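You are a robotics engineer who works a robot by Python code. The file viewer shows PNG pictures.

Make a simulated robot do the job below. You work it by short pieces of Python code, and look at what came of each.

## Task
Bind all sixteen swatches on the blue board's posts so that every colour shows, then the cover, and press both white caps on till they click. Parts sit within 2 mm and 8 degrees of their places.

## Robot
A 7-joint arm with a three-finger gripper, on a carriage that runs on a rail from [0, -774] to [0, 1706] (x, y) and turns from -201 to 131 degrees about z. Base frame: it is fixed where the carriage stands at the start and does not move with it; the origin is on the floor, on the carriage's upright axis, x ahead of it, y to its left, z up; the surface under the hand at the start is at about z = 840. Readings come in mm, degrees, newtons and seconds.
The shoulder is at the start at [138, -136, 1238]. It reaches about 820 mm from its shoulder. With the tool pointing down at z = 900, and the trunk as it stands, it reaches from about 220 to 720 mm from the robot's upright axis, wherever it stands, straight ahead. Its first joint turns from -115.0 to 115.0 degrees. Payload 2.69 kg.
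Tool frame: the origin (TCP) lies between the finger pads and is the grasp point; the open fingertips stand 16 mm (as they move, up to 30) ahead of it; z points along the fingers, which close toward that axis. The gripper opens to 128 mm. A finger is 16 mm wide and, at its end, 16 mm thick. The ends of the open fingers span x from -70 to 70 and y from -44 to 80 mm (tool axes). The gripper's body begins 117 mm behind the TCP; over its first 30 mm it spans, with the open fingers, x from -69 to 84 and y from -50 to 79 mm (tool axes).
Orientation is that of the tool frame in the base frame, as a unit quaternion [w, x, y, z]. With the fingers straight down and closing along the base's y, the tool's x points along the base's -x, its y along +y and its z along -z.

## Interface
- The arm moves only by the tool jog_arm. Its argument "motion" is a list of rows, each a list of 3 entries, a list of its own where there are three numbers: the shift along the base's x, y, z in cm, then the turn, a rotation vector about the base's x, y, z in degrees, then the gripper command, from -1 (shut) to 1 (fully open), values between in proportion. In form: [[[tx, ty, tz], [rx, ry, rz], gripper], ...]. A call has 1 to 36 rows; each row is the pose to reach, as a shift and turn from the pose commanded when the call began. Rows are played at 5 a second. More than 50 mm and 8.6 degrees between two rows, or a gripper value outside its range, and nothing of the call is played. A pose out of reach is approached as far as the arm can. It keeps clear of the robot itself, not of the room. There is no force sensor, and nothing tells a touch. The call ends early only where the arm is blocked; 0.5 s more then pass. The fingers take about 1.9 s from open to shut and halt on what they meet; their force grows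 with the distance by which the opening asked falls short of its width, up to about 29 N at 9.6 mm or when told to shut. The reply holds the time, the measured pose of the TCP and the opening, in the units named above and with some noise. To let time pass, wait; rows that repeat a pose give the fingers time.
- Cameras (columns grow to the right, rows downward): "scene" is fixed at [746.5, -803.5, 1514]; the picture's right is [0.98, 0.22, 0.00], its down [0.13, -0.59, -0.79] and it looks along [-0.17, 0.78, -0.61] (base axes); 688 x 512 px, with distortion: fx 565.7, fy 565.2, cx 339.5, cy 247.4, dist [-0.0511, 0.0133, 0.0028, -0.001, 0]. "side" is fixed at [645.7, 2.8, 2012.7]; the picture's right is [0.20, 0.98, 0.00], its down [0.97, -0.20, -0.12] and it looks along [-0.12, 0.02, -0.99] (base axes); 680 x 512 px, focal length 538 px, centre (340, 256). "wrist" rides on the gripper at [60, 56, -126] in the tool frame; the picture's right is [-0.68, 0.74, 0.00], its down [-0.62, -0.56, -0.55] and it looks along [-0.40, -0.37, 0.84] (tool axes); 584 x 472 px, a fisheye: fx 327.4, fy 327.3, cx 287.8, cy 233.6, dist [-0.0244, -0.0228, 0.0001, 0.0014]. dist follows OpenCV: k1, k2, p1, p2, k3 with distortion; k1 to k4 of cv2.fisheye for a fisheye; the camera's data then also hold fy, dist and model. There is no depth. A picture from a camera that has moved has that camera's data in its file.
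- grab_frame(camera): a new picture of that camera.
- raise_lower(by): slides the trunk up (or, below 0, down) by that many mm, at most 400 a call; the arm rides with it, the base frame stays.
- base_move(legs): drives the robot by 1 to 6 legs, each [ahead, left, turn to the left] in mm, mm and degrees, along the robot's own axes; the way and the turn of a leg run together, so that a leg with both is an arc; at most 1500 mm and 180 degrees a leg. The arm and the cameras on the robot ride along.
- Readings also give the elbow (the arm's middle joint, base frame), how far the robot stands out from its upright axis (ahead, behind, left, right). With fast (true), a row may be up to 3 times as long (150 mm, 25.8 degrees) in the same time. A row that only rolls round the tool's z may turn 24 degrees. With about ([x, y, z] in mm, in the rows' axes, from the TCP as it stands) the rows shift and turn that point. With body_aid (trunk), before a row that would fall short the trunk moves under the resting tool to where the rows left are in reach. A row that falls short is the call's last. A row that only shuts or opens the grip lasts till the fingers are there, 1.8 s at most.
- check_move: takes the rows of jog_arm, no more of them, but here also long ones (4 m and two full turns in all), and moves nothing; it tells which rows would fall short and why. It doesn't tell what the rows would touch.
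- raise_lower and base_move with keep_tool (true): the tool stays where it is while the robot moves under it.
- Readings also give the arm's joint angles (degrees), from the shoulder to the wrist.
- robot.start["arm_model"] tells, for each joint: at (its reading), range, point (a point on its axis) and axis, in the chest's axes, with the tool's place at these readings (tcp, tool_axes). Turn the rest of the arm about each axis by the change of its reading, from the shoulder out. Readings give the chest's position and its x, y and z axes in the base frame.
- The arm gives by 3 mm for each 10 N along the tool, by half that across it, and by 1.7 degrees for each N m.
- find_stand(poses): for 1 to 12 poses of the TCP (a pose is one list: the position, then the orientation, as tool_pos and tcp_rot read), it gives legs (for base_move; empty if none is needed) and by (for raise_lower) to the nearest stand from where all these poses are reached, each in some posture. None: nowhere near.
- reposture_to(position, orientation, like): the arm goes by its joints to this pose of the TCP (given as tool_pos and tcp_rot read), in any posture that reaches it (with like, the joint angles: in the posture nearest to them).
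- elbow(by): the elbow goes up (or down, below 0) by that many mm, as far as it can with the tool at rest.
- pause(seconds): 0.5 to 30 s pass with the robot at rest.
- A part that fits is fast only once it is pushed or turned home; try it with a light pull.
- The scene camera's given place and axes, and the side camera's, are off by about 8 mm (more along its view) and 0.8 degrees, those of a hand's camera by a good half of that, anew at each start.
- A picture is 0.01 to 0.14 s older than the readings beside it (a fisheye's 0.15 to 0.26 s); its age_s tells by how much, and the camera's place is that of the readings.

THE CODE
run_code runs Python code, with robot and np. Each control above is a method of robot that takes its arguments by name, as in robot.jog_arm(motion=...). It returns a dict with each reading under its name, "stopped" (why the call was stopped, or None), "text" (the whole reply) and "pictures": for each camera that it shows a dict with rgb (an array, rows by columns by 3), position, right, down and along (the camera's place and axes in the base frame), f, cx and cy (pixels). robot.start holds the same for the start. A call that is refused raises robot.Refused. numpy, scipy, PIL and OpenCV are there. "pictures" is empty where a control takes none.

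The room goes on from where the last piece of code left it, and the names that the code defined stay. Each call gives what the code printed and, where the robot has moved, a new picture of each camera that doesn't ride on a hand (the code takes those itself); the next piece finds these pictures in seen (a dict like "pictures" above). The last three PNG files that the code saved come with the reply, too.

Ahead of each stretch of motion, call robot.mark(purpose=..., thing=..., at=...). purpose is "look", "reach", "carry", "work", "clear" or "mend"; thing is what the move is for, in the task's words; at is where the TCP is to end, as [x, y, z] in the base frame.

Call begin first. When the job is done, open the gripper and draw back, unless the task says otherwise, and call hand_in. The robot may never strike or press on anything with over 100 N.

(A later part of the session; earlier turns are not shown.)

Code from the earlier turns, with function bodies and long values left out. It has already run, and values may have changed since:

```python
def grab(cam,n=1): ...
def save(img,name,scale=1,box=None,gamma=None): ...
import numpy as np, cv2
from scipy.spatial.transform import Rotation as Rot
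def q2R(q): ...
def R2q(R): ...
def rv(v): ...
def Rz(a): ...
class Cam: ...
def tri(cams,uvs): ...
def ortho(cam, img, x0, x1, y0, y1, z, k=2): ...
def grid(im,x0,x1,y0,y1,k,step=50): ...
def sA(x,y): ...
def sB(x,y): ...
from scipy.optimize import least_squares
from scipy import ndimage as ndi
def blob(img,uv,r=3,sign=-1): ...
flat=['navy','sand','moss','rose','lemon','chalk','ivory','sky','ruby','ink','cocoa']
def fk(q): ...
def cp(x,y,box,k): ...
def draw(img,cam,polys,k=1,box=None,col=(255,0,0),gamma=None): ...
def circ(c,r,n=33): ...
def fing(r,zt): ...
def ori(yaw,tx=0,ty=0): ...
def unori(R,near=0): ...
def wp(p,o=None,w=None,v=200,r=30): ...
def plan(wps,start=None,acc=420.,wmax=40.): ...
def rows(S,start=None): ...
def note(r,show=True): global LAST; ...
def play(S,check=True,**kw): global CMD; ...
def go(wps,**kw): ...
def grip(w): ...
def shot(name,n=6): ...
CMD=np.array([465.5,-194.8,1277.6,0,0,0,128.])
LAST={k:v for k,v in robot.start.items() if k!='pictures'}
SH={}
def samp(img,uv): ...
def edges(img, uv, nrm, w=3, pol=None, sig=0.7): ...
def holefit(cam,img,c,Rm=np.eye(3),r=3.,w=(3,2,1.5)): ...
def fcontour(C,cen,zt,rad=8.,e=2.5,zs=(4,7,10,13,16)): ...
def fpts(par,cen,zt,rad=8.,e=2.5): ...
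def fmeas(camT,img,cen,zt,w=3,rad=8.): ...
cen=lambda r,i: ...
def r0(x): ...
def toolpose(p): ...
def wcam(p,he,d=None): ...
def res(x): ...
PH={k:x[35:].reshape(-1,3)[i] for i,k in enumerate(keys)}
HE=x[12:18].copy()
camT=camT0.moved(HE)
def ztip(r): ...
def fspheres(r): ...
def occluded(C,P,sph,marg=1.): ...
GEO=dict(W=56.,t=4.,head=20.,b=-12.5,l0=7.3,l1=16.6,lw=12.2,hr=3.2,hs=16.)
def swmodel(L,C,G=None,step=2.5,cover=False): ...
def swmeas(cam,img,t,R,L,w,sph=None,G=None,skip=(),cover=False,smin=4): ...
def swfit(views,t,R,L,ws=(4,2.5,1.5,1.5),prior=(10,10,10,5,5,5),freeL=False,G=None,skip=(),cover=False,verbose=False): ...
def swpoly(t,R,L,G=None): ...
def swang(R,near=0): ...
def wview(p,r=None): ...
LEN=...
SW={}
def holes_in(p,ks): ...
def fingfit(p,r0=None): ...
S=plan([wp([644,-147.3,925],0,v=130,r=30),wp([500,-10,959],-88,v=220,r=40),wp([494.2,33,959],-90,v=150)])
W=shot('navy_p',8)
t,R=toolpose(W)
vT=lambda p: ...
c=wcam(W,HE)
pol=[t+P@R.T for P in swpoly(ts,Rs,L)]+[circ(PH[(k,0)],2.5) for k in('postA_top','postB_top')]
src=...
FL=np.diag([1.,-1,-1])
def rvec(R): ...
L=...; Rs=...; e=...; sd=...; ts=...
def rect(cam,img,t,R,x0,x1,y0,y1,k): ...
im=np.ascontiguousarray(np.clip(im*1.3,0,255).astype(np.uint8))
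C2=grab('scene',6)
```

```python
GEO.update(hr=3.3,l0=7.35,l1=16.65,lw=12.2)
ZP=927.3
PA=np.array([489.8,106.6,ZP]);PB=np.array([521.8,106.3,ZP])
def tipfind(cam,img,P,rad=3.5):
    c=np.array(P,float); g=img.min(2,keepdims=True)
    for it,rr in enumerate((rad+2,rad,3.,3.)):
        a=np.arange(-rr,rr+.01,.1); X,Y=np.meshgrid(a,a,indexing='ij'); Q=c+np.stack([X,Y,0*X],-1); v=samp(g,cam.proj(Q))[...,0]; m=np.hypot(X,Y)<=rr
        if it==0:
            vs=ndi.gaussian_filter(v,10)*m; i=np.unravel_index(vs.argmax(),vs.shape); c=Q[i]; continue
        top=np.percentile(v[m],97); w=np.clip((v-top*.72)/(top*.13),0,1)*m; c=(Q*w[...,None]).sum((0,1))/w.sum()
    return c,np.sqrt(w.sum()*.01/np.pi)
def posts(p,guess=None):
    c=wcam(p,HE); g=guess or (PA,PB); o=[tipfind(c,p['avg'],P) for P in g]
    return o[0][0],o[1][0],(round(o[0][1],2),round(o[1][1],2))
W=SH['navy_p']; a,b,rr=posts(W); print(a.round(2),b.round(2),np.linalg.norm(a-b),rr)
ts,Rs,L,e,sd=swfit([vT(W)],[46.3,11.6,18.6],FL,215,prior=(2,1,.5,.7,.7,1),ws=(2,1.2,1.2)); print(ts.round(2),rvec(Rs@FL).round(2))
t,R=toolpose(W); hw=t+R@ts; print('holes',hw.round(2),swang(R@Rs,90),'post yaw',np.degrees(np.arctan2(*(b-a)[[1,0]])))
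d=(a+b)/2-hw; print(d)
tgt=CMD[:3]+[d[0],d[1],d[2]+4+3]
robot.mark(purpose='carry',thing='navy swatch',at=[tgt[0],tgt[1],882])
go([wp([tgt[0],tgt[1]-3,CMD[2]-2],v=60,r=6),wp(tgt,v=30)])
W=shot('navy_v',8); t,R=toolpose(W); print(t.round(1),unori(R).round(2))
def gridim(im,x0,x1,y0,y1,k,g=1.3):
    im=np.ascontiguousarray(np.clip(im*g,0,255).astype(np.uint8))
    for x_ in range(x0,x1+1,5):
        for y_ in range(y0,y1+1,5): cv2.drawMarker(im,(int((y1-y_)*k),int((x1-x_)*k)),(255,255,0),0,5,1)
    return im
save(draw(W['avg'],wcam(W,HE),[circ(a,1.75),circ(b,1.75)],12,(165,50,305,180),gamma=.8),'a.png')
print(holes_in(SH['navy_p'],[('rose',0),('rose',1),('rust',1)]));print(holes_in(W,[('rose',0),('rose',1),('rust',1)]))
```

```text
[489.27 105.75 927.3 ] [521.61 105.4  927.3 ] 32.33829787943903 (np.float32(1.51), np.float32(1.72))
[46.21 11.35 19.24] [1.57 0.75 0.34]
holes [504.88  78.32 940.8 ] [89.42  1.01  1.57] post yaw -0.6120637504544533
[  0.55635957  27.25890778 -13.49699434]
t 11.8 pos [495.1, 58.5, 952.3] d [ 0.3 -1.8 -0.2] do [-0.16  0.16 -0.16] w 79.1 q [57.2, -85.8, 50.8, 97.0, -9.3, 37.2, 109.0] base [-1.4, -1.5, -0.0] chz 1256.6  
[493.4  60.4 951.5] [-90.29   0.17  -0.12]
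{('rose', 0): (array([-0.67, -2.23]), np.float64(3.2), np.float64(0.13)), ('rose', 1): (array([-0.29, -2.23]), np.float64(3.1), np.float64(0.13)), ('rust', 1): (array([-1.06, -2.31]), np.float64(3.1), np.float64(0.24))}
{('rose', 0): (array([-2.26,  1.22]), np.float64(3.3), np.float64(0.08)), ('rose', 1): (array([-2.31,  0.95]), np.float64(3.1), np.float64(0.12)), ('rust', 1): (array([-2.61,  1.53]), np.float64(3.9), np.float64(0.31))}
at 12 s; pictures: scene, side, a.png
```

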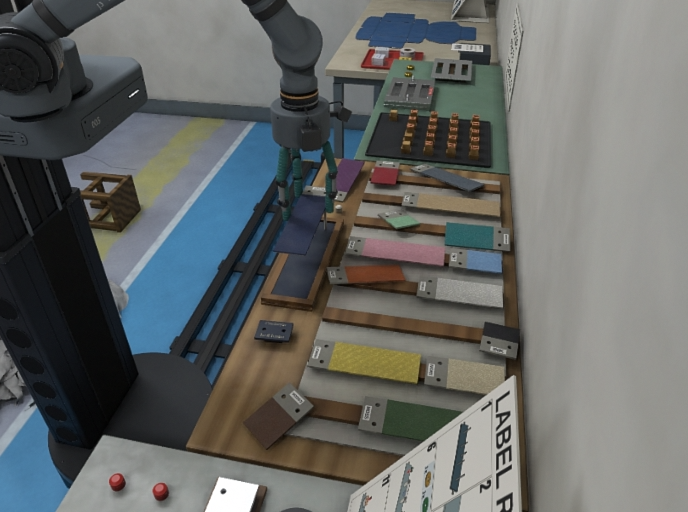

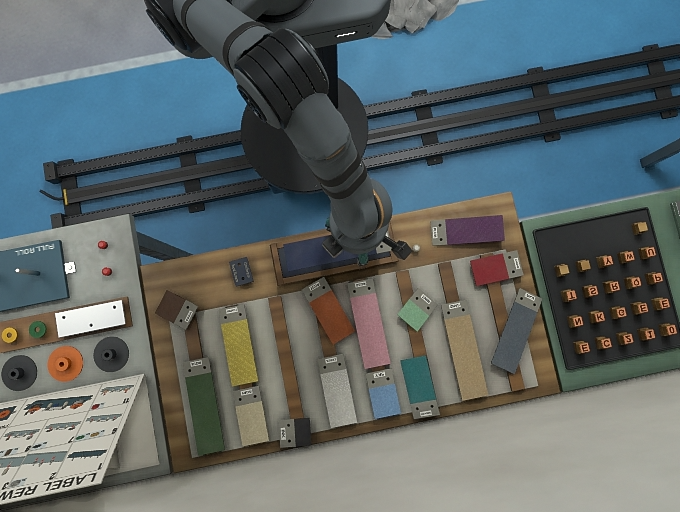

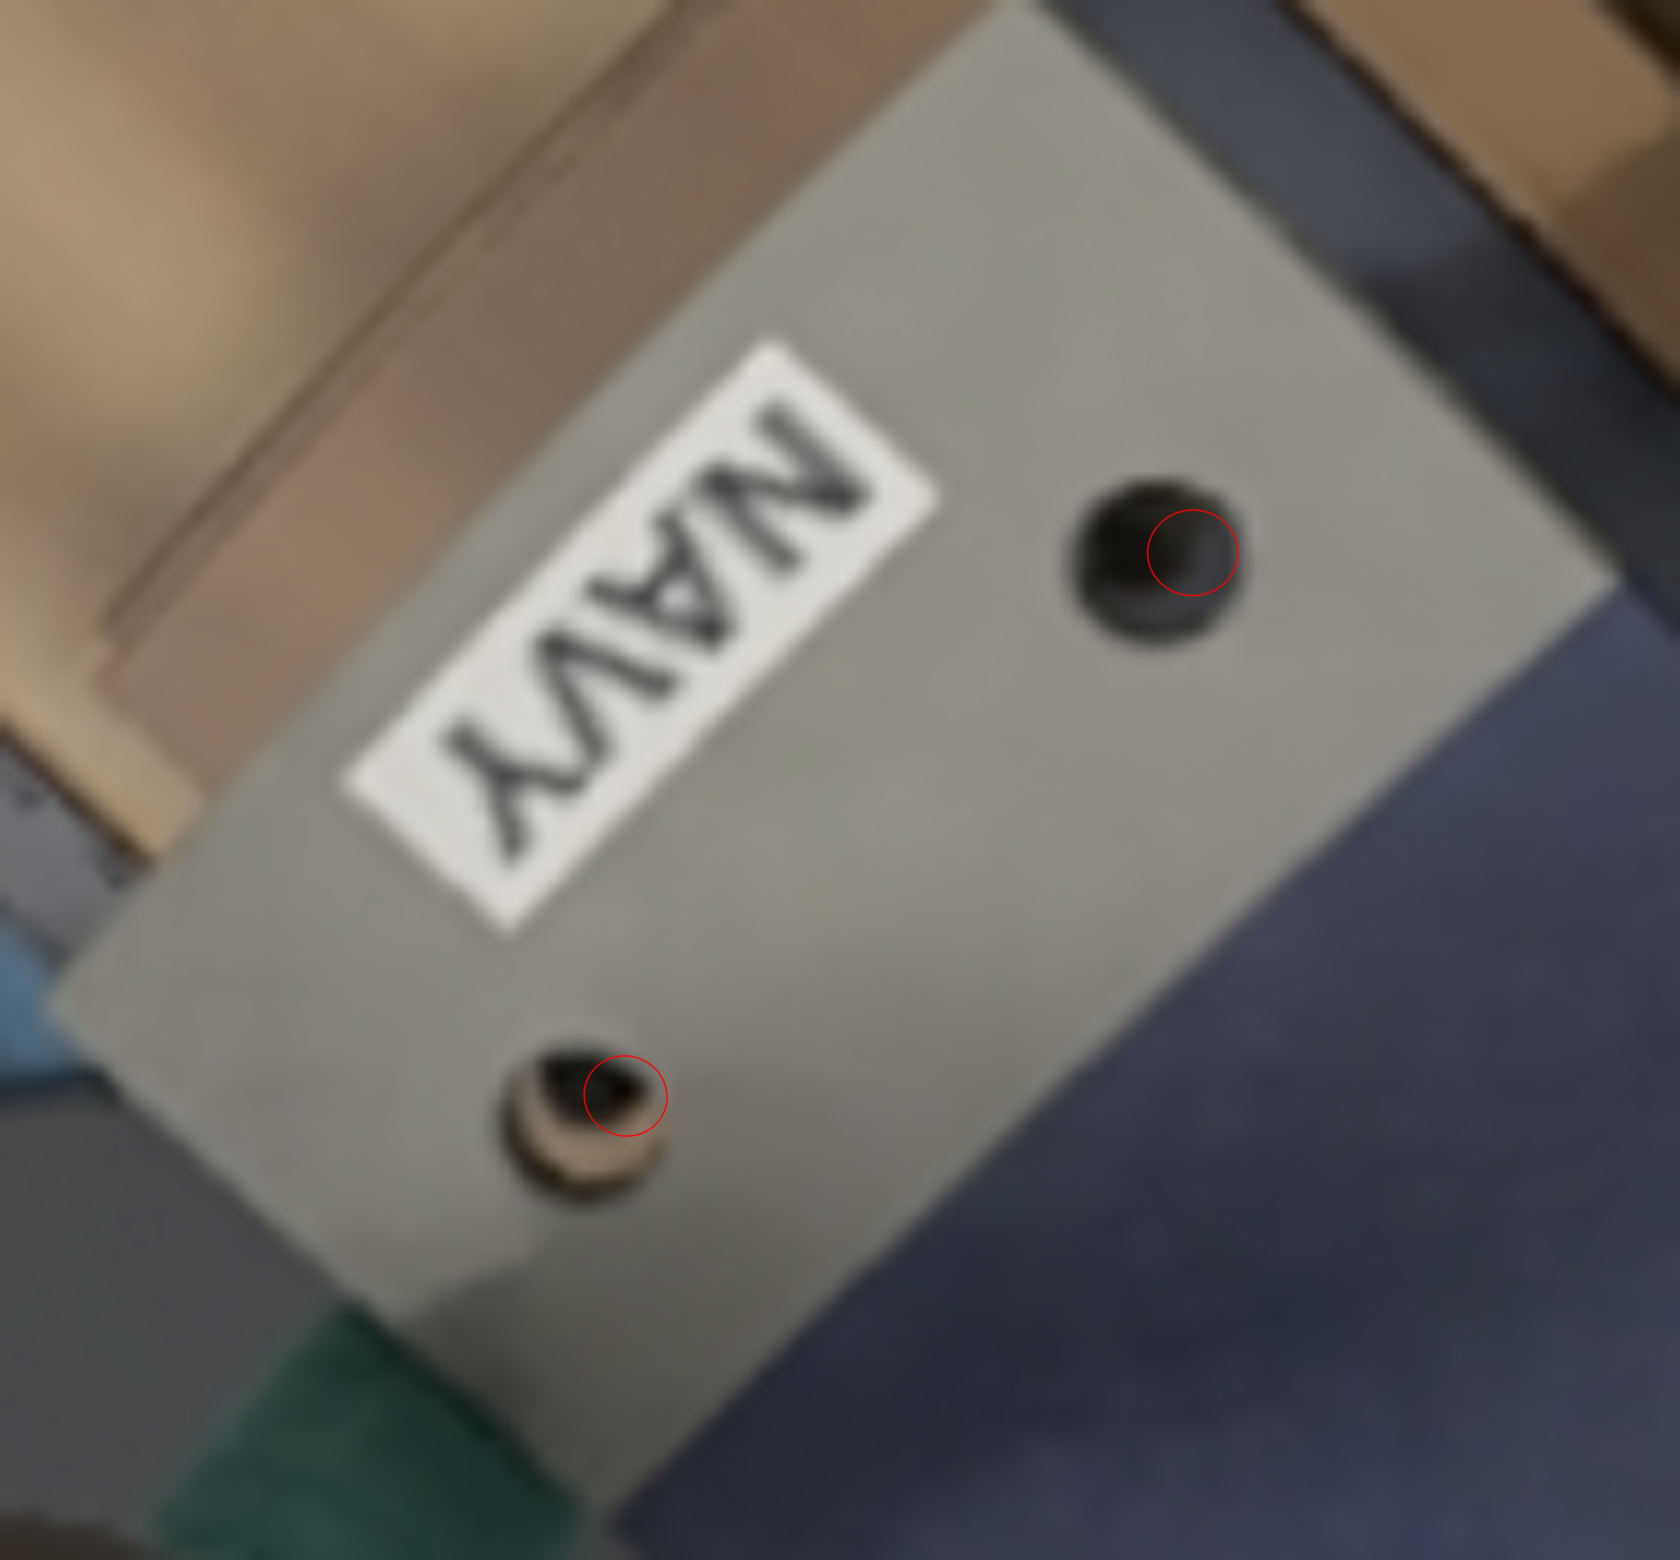

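```python
for i in range(3):
    p=grab('wrist',1); print(p['age_s'],p['position'],np.abs(p['avg']-W['avg']).mean(), holes_in(p,[('rose',0),('rose',1)]))
print(W['position'],W['age_s'],W['sd'],[ (n,SH[n]['sd']) for n in SH])
W2=shot('navy_v2',8)
save(draw(W2['avg'],wcam(W2,HE),[circ(a,1.75),circ(b,1.75)],12,(165,50,305,180),gamma=.8),'a.png')
save(np.abs(W2['avg']-W['avg'])*6,'b.png',2)
print(robot.check_move(motion=[[[0,0,0],[0,0,0],0]]))
```

```text
0.186 [ 549.5  121.2 1076.1] 1.8497499 {('rose', 0): (array([-2.26,  1.21]), np.float64(3.3), np.float64(0.09)), ('rose', 1): (array([-2.31,  0.95]), np.float64(3.1), np.float64(0.13))}
0.186 [ 549.5  121.2 1076.1] 9.376122 {('rose', 0): (array([-2.27,  1.22]), np.float64(3.3), np.float64(0.08)), ('rose', 1): (array([-2.31,  0.95]), np.float64(3.1), np.float64(0.12))}
0.186 [ 549.5  121.2 1076.1] 9.660177 {('rose', 0): (array([-2.25,  1.22]), np.float64(3.3), np.float64(0.08)), ('rose', 1): (array([-2.31,  0.95]), np.float64(3.1), np.float64(0.12))}
[ 549.5  121.2 1076.1] 0.186 2.9336262 [('start', np.float32(4.50342)), ('navy_h', np.float32(2.9267797)), ('navy_d', np.float32(7.0587378)), ('navy_d2', np.float32(4.607518)), ('navy_g', np.float32(1.878271)), ('navy_p', np.float32(3.1650505)), ('navy_v', np.float32(2.9336262))]
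{'stopped': None, 'text': 'every row is in reach', 'every row is in reach': '', 'pictures': {}}
at 12 s; pictures: scene, side, a.png, b.png
```

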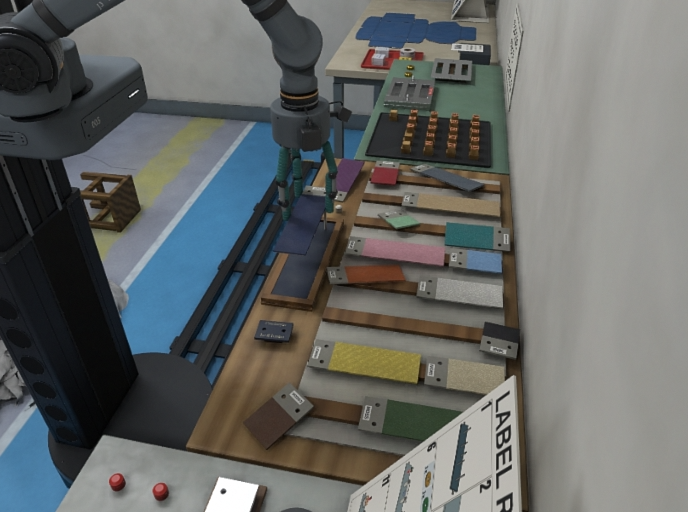

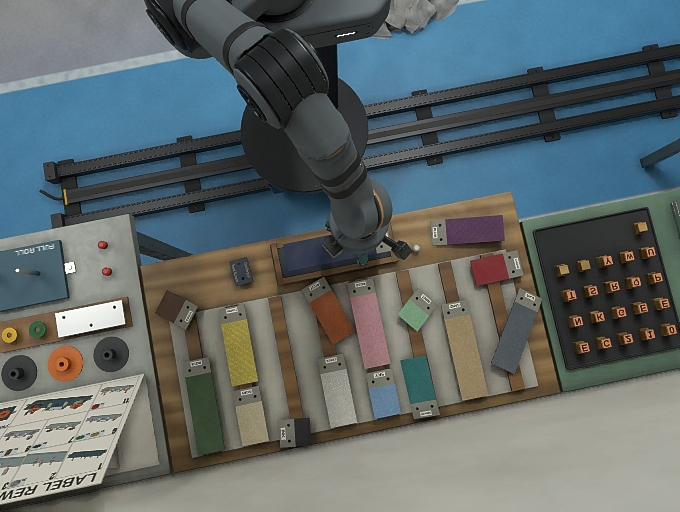

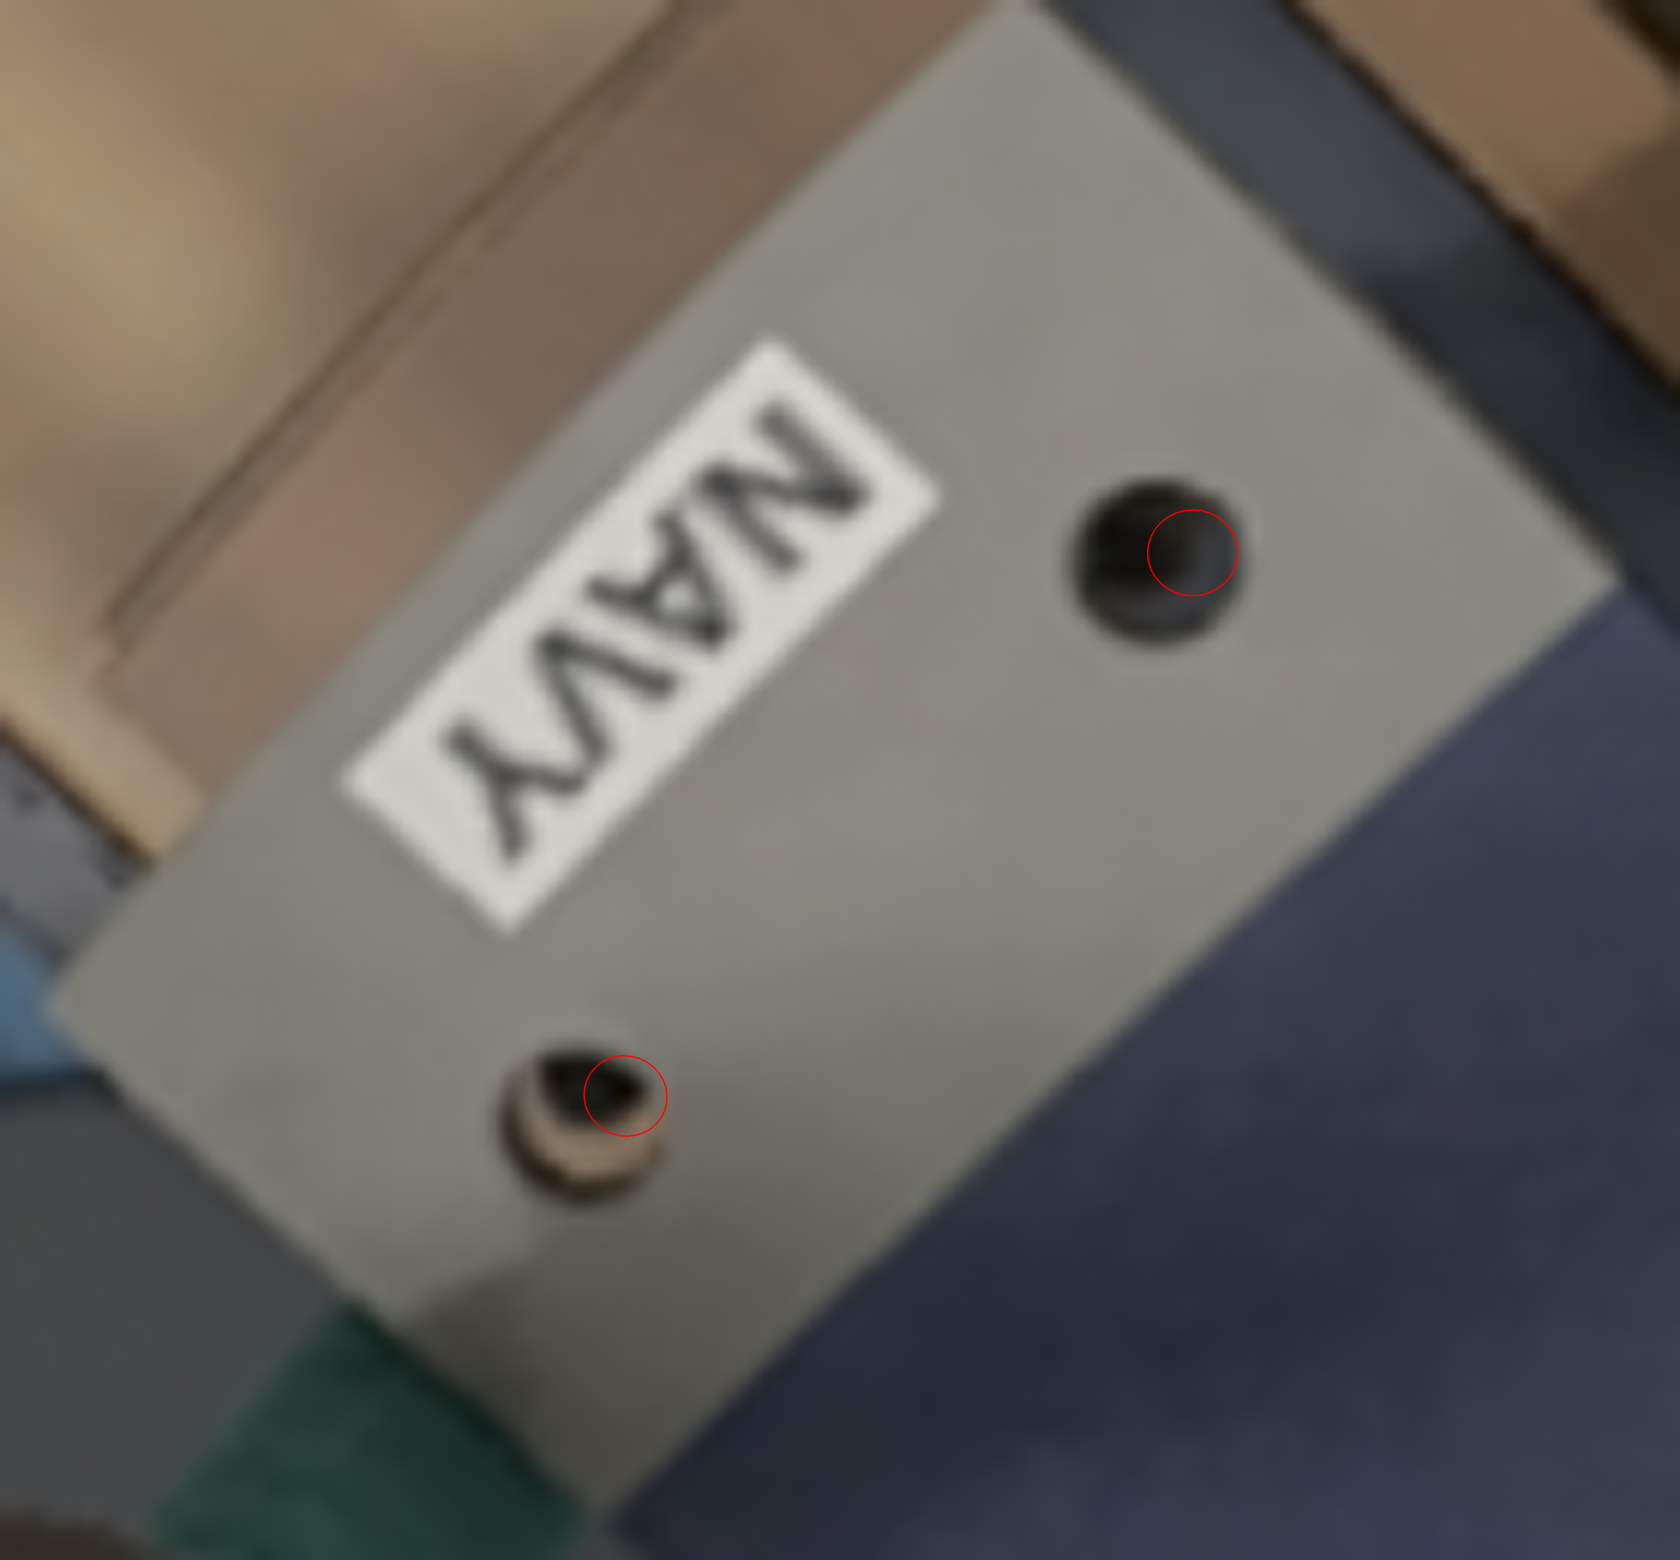

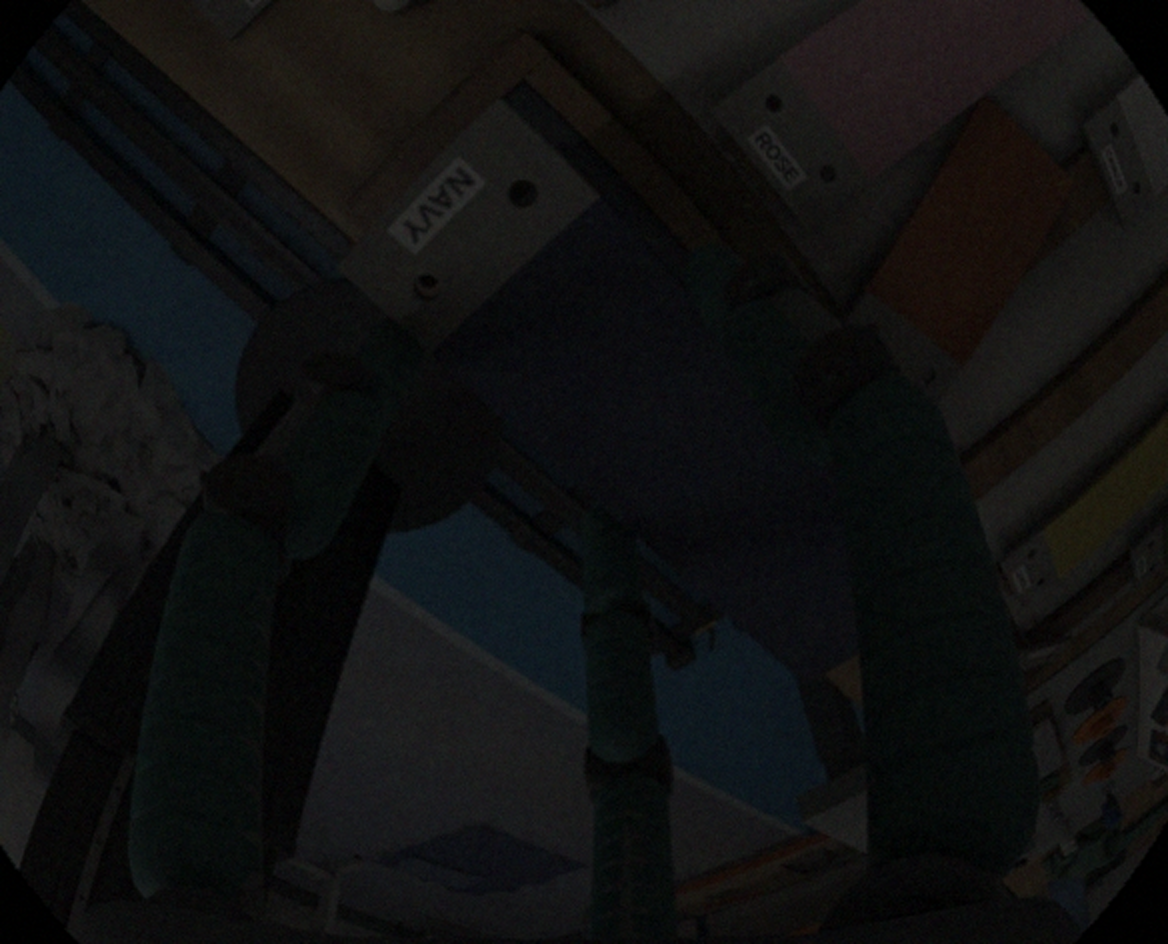

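```python
note(robot.pause(seconds=0.5))
W=shot('navy_v3',8); t,R=toolpose(W); print(W['age_s'],t.round(1),unori(R).round(2))
print(holes_in(W,[('rose',0),('rose',1),('rust',1)]))
save(draw(W['avg'],wcam(W,HE),[circ(a,1.75),circ(b,1.75)],12,(165,50,305,180),gamma=.8),'a.png')
```

```text
t 12.3 pos [495.0, 58.2, 952.4] d [ 0.2 -2.1 -0.1] do [-0.24  0.24 -0.08] w 79.1 q [57.3, -85.9, 50.8, 97.1, -9.2, 37.1, 109.0] base [-1.4, -1.5, -0.0] chz 1256.6  
0.165 [493.3  60.  951.6] [-90.31   0.2   -0.12]
{('rose', 0): (array([-2.23, -0.27]), np.float64(3.2), np.float64(0.11)), ('rose', 1): (array([-2.12, -0.49]), np.float64(3.1), np.float64(0.09)), ('rust', 1): (array([-2.28, -0.2 ]), np.float64(3.6), np.float64(0.32))}
at 12 s; pictures: scene, side, a.png
```

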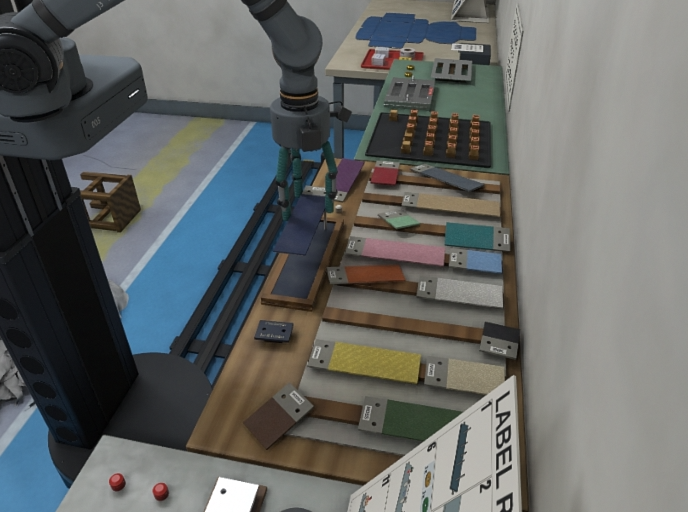

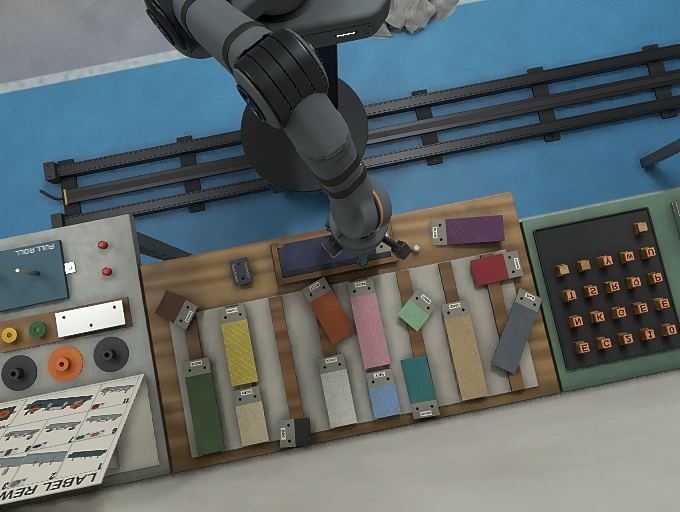

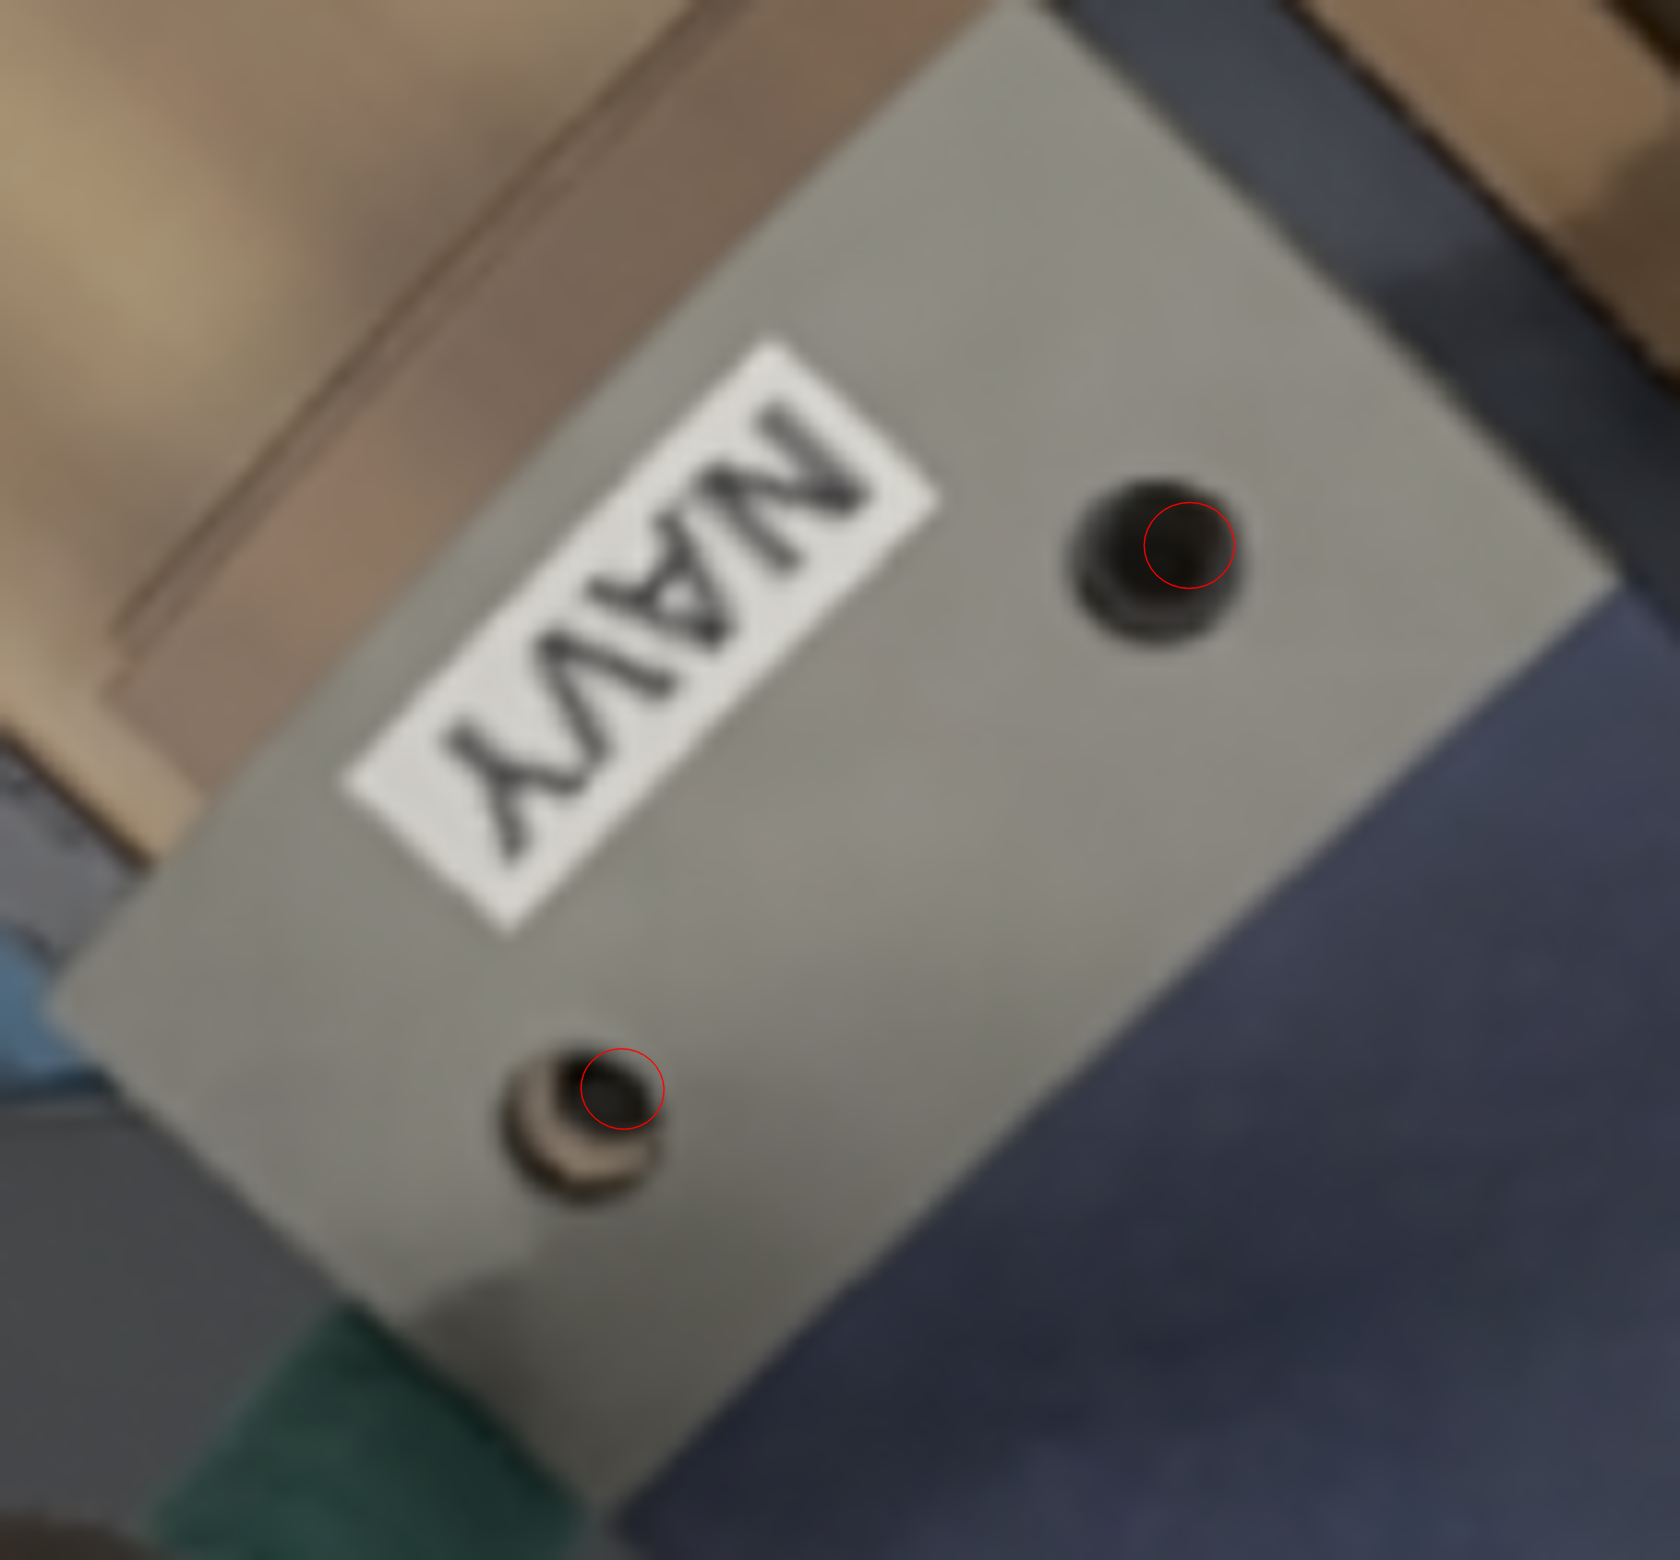

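```python
ts,Rs,L,e,sd=swfit([vT(W)],[46.3,11.6,18.6],FL,215,prior=(2,1,.5,.7,.7,1),ws=(2,1.2,1.2)); print(ts.round(2),rvec(Rs@FL).round(2))
for zt in (24.5,26):
    tp=[camT.onz(cp(*u,(165,50),12),zt) for u in [(1175,541),(617,1080)]]
    print([ (tp[j]-(ts+Rs@[0,s*16,0])).round(2) for j,s in enumerate((-1,1))])
im=rect(camT,W['avg'],np.array([ts[0],ts[1],25.5]),FL,-10,10,-25,25,30); im=np.ascontiguousarray(np.clip(255*(np.clip(im,0,255)/255)**.5,0,255).astype(np.uint8))
for s in(-1,1):
    h=ts+Rs@[0,s*16,0]-ts; cv2.circle(im,(int((25+h[1])*30),int((10-h[0])*30)),75,(255,0,0),1)
save(im,'a.png')
```

```text
[46.19 11.31 19.33] [1.64 0.66 0.28]
[array([-0.2 ,  0.41,  4.72]), array([-0.27,  0.43,  5.63])]
[array([-0.3 ,  0.18,  6.22]), array([-0.37, -0.11,  7.13])]
at 12 s; pictures: a.png
```

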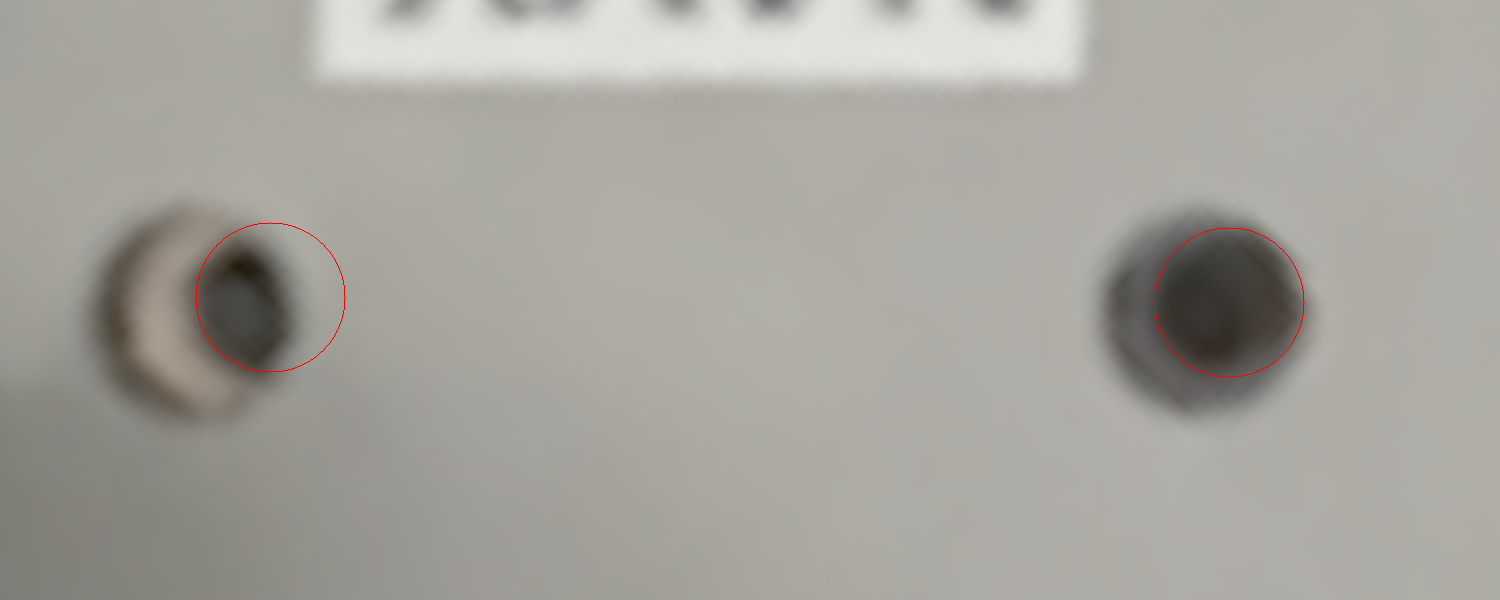

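```python
p0=CMD[:3].copy()
robot.mark(purpose='carry',thing='navy swatch',at=[p0[0],p0[1],883.5])
go([wp([p0[0],p0[1]-.2,p0[2]-8],v=16,r=3),wp([p0[0],p0[1]-.2,890],v=60,r=3),wp([p0[0],p0[1]-.2,883.5],v=25)])
W=shot('navy_t',4); t,R=toolpose(W); print(t.round(1),unori(R).round(2))
ts,Rs,L,e,sd=swfit([vT(W)],[46.3,11.6,18.6],FL,215,ws=(3,2,1.2,1.2),skip=('h0','h1')); print(ts.round(2),rvec(Rs@FL).round(2))
save(W['avg'],'a.png',2.5,gamma=.8)
C2=grab('scene',3);save(C2['avg'],'b.png',9,(245,185,365,315),.8)
```

```text
t 14.5 pos [494.5, 58.2, 884.0] d [-0.3 -1.9  0.5] do [-0.08  0.16 -0.  ] w 79.1 q [58.0, -86.6, 61.7, 93.7, -6.9, 28.3, 111.2] base [-1.4, -1.5, -0.0] chz 1256.6  
[491.8  57.4 885.1] [-90.19   0.13  -0.13]
[46.24 11.61 18.79] [1.79 0.25 0.1 ]
at 14 s; pictures: scene, side, a.png, b.png
```

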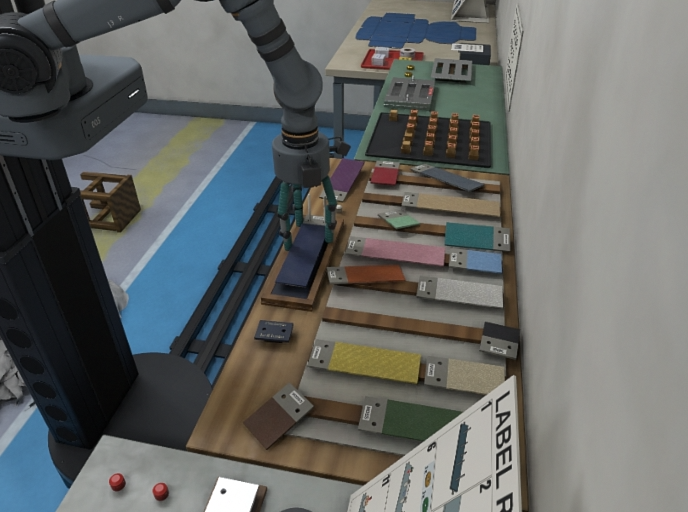

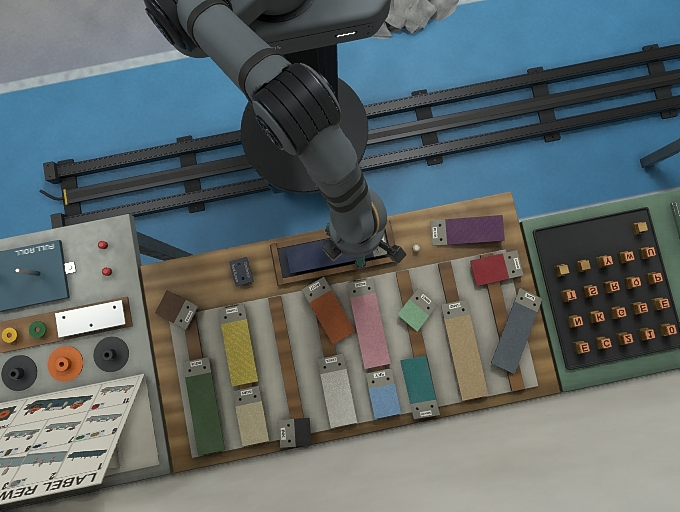

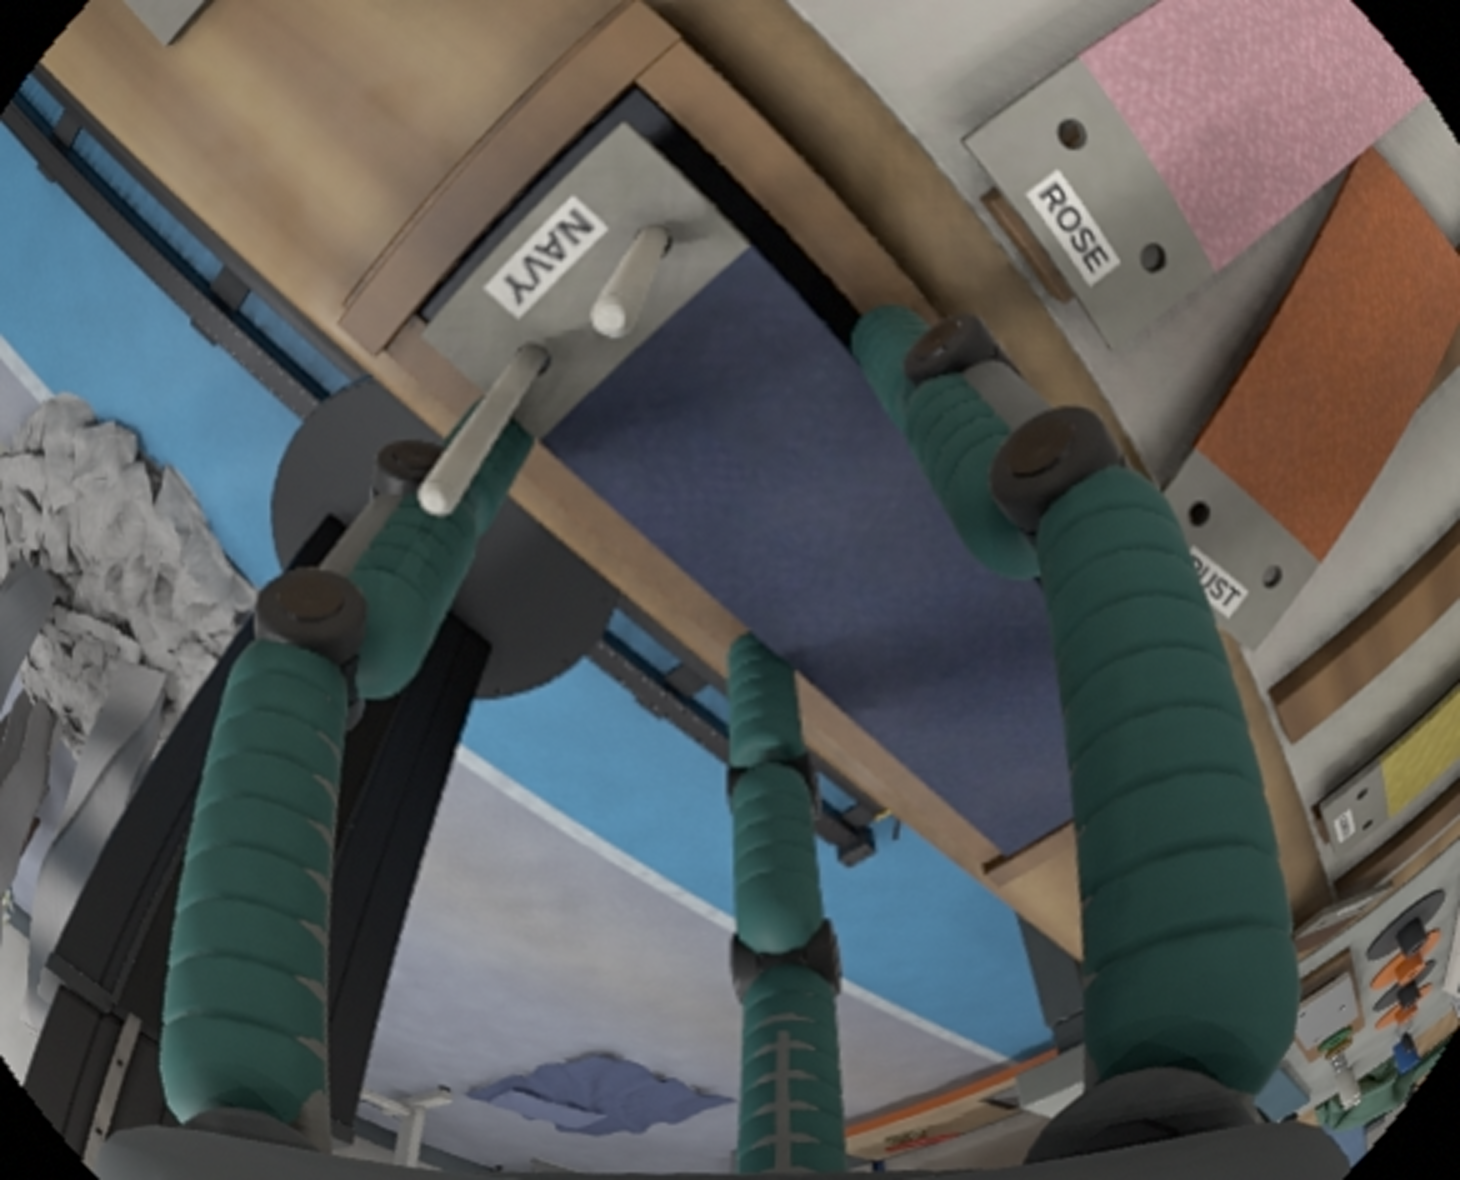

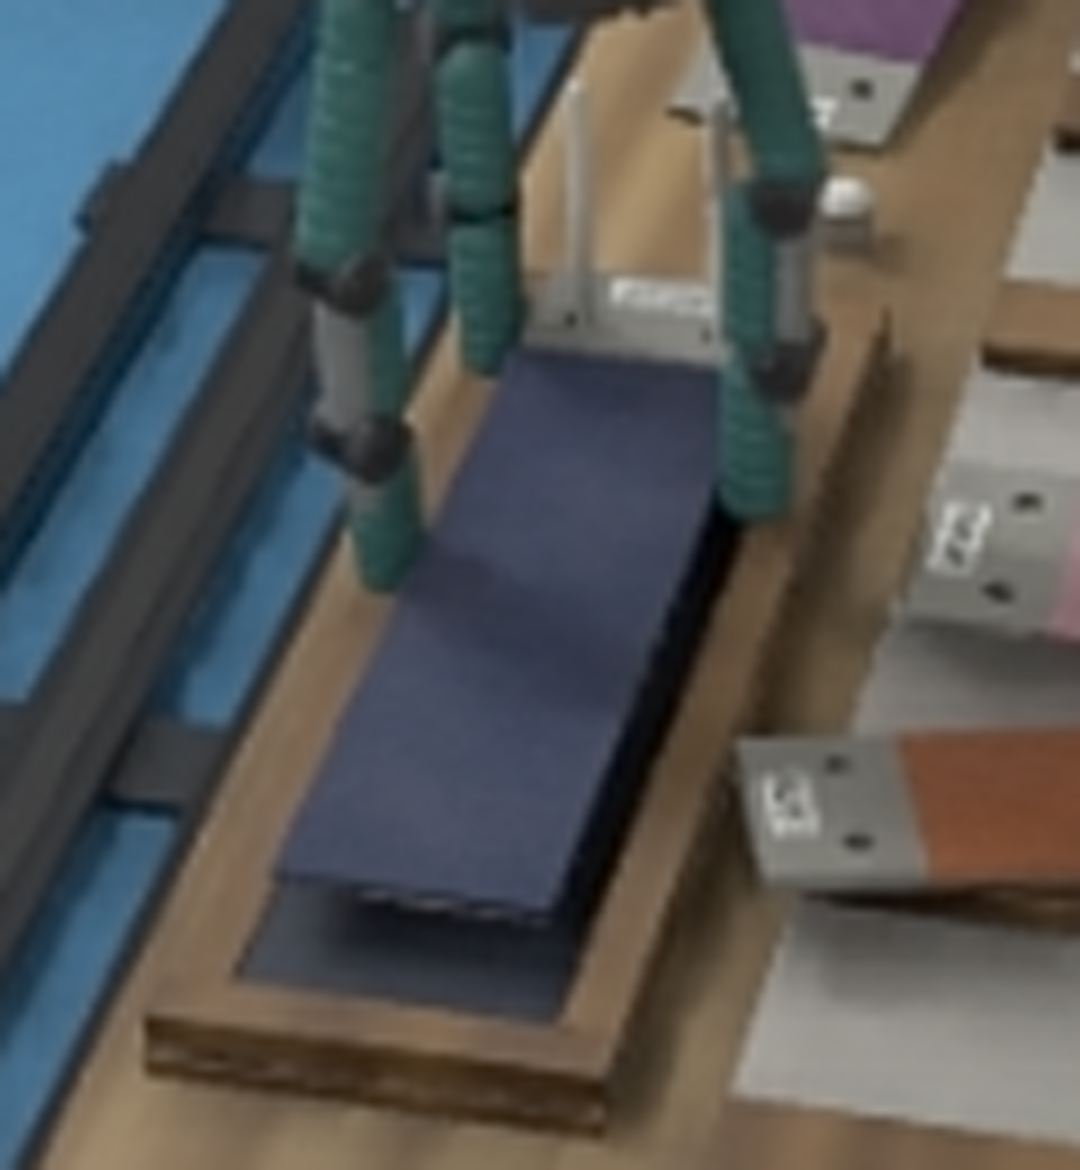

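```python
m=open('mot.py').read()
m=m.replace("def plan(wps,start=None,acc=420.,wmax=40.):","def plan(wps,start=None,acc=420.,wmax=40.,jerk=None):")
m=m.replace("    v[0]=v[-1]=0\n","    if jerk:\n        rem=np.r_[np.cumsum(ds[::-1])[::-1],0]; v=np.minimum(v,jerk/2*(6*rem/jerk)**(2/3))\n    v[0]=v[-1]=0\n")
m=m.replace("def go(wps,**kw): return play(plan(wps),**kw)","def go(wps,jerk=None,**kw): return play(plan(wps,jerk=jerk),**kw)")
m+='''
def seq(*parts):
    S=[];cur=CMD.copy()
    for p in parts:
        if np.isscalar(p): cur=cur.copy(); cur[6]=p; S.append(cur)
        else:
            kw={}
            if isinstance(p,tuple): p,kw=p
            A=plan(p,cur,**kw); S+=list(A); cur=A[-1]
    return np.array(S)
def slide(dy,**kw):
    global CMD
    c0=np.array(LAST['chest position']); r=robot.base_move(legs=[[0,float(dy),0]],**kw); d=np.array(r['chest position'])-c0
    if not kw.get('keep_tool'): CMD=CMD.copy(); CMD[:2]+=d[:2]
    note(r); print(' chest',r['chest position'],r['chest axes'][0])
    if r['stopped']: print(r['text']); raise RuntimeError('stopped')
    return r
def cmdpose(c=None):
    c=CMD if c is None else c; return c[:3].copy(),ori(*c[3:6])
def tool_for(t,R,g,Rg=None,near=0):
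    Rt=R@(FL if Rg is None else Rg).T; return t-Rt@np.array(g,float),unori(Rt,near)
def look_sw(p,name,guess=None,prior=(6,6,2,4,4,4),**kw):
    # swatch pose from a hand picture, in the commanded frame
    t0,R0=guess or SW[name]; tc,Rc=cmdpose(p['cmd']); a,A=Rc.T@(t0-tc),Rc.T@R0
    best=None
    for ws in ((7,4,2.5,1.5,1.2),(4,2.5,1.5,1.2)):
        o=swfit([vT(p)],a,A,LEN[name],ws=ws,prior=prior,**kw)
        if best is None or o[3]<best[3]: best=o
    ts,Rs,L,e,sd=best; t,R=tc+Rc@ts,Rc@Rs
    print(name,'seen',t.round(2),swang(R,swang(R0)[0]),'moved',(t-t0).round(1),'e',round(e,2))
    save(draw(p['avg'],camT,swpoly(ts,Rs,L),2,gamma=.8),'a.png')
    return t,R,e
'''
open('mot.py','w').write(m); exec(m)
for n in flat:
    if n!='cocoa':
        t,R=SW[n]; SW[n]=(np.r_[(PH[(n,0)]+PH[(n,1)])[:2]/2,857.3],Rz(swang(R)[0]))
pt,o=tool_for(*SW['sand'],[34,11.6,18.5]); print(pt,o)
p0=CMD[:3].copy()
robot.mark(purpose='carry',thing='navy swatch',at=[p0[0],p0[1],878.5])
play(seq([wp([p0[0],p0[1],878.5],v=30)],94))
robot.mark(purpose='reach',thing='sand swatch',at=list(pt))
play(seq([wp([p0[0],p0[1],972],v=170,r=22),wp([pt[0],pt[1]-190,945],o,v=220)]))
slide(190)
W=shot('sand_h',4); t,R,e=look_sw(W,'sand')
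C2=grab('scene',3);save(C2['avg'],'b.png',9,(245,185,365,315),.8)
```

```text
[717.23732341 230.00144303 875.8       ] [-0.08  0.    0.  ]
t 15.5 pos [494.4, 59.1, 878.5] d [-0.4 -1.   0. ] do [-0.16 -0.   -0.32] w 94.4 q [57.7, -86.6, 62.7, 93.3, -7.4, 27.5, 112.4] base [-1.4, -1.5, -0.0] chz 1256.5  
t 19.1 pos [714.9, 37.7, 943.5] d [-2.3 -2.3 -1.5] do [ 0.08  0.11 -0.11] w 93.4 q [16.3, -25.5, 75.9, 40.6, -20.8, 74.7, -11.7] base [-1.4, -1.5, -0.0] chz 1259.4  
t 21.2 pos [715.7, 221.3, 943.8] d [-0.9 -8.8 -1.2] do [-0.61  0.11 -0.23] w 93.4 q [16.6, -25.9, 75.7, 40.9, -20.7, 74.4, -11.4] base [1.7, 191.8, -0.5] chz 1259.4  
 chest [-0.7, 189.1, 1259.4] [1.0, -0.0097, 0.0001]
sand seen [683.42 242.05 855.64] [180.75   4.56  -1.01] moved [ 0.2  0.4 -1.7] e 0.27
at 21 s; pictures: scene, side, a.png, b.png
```

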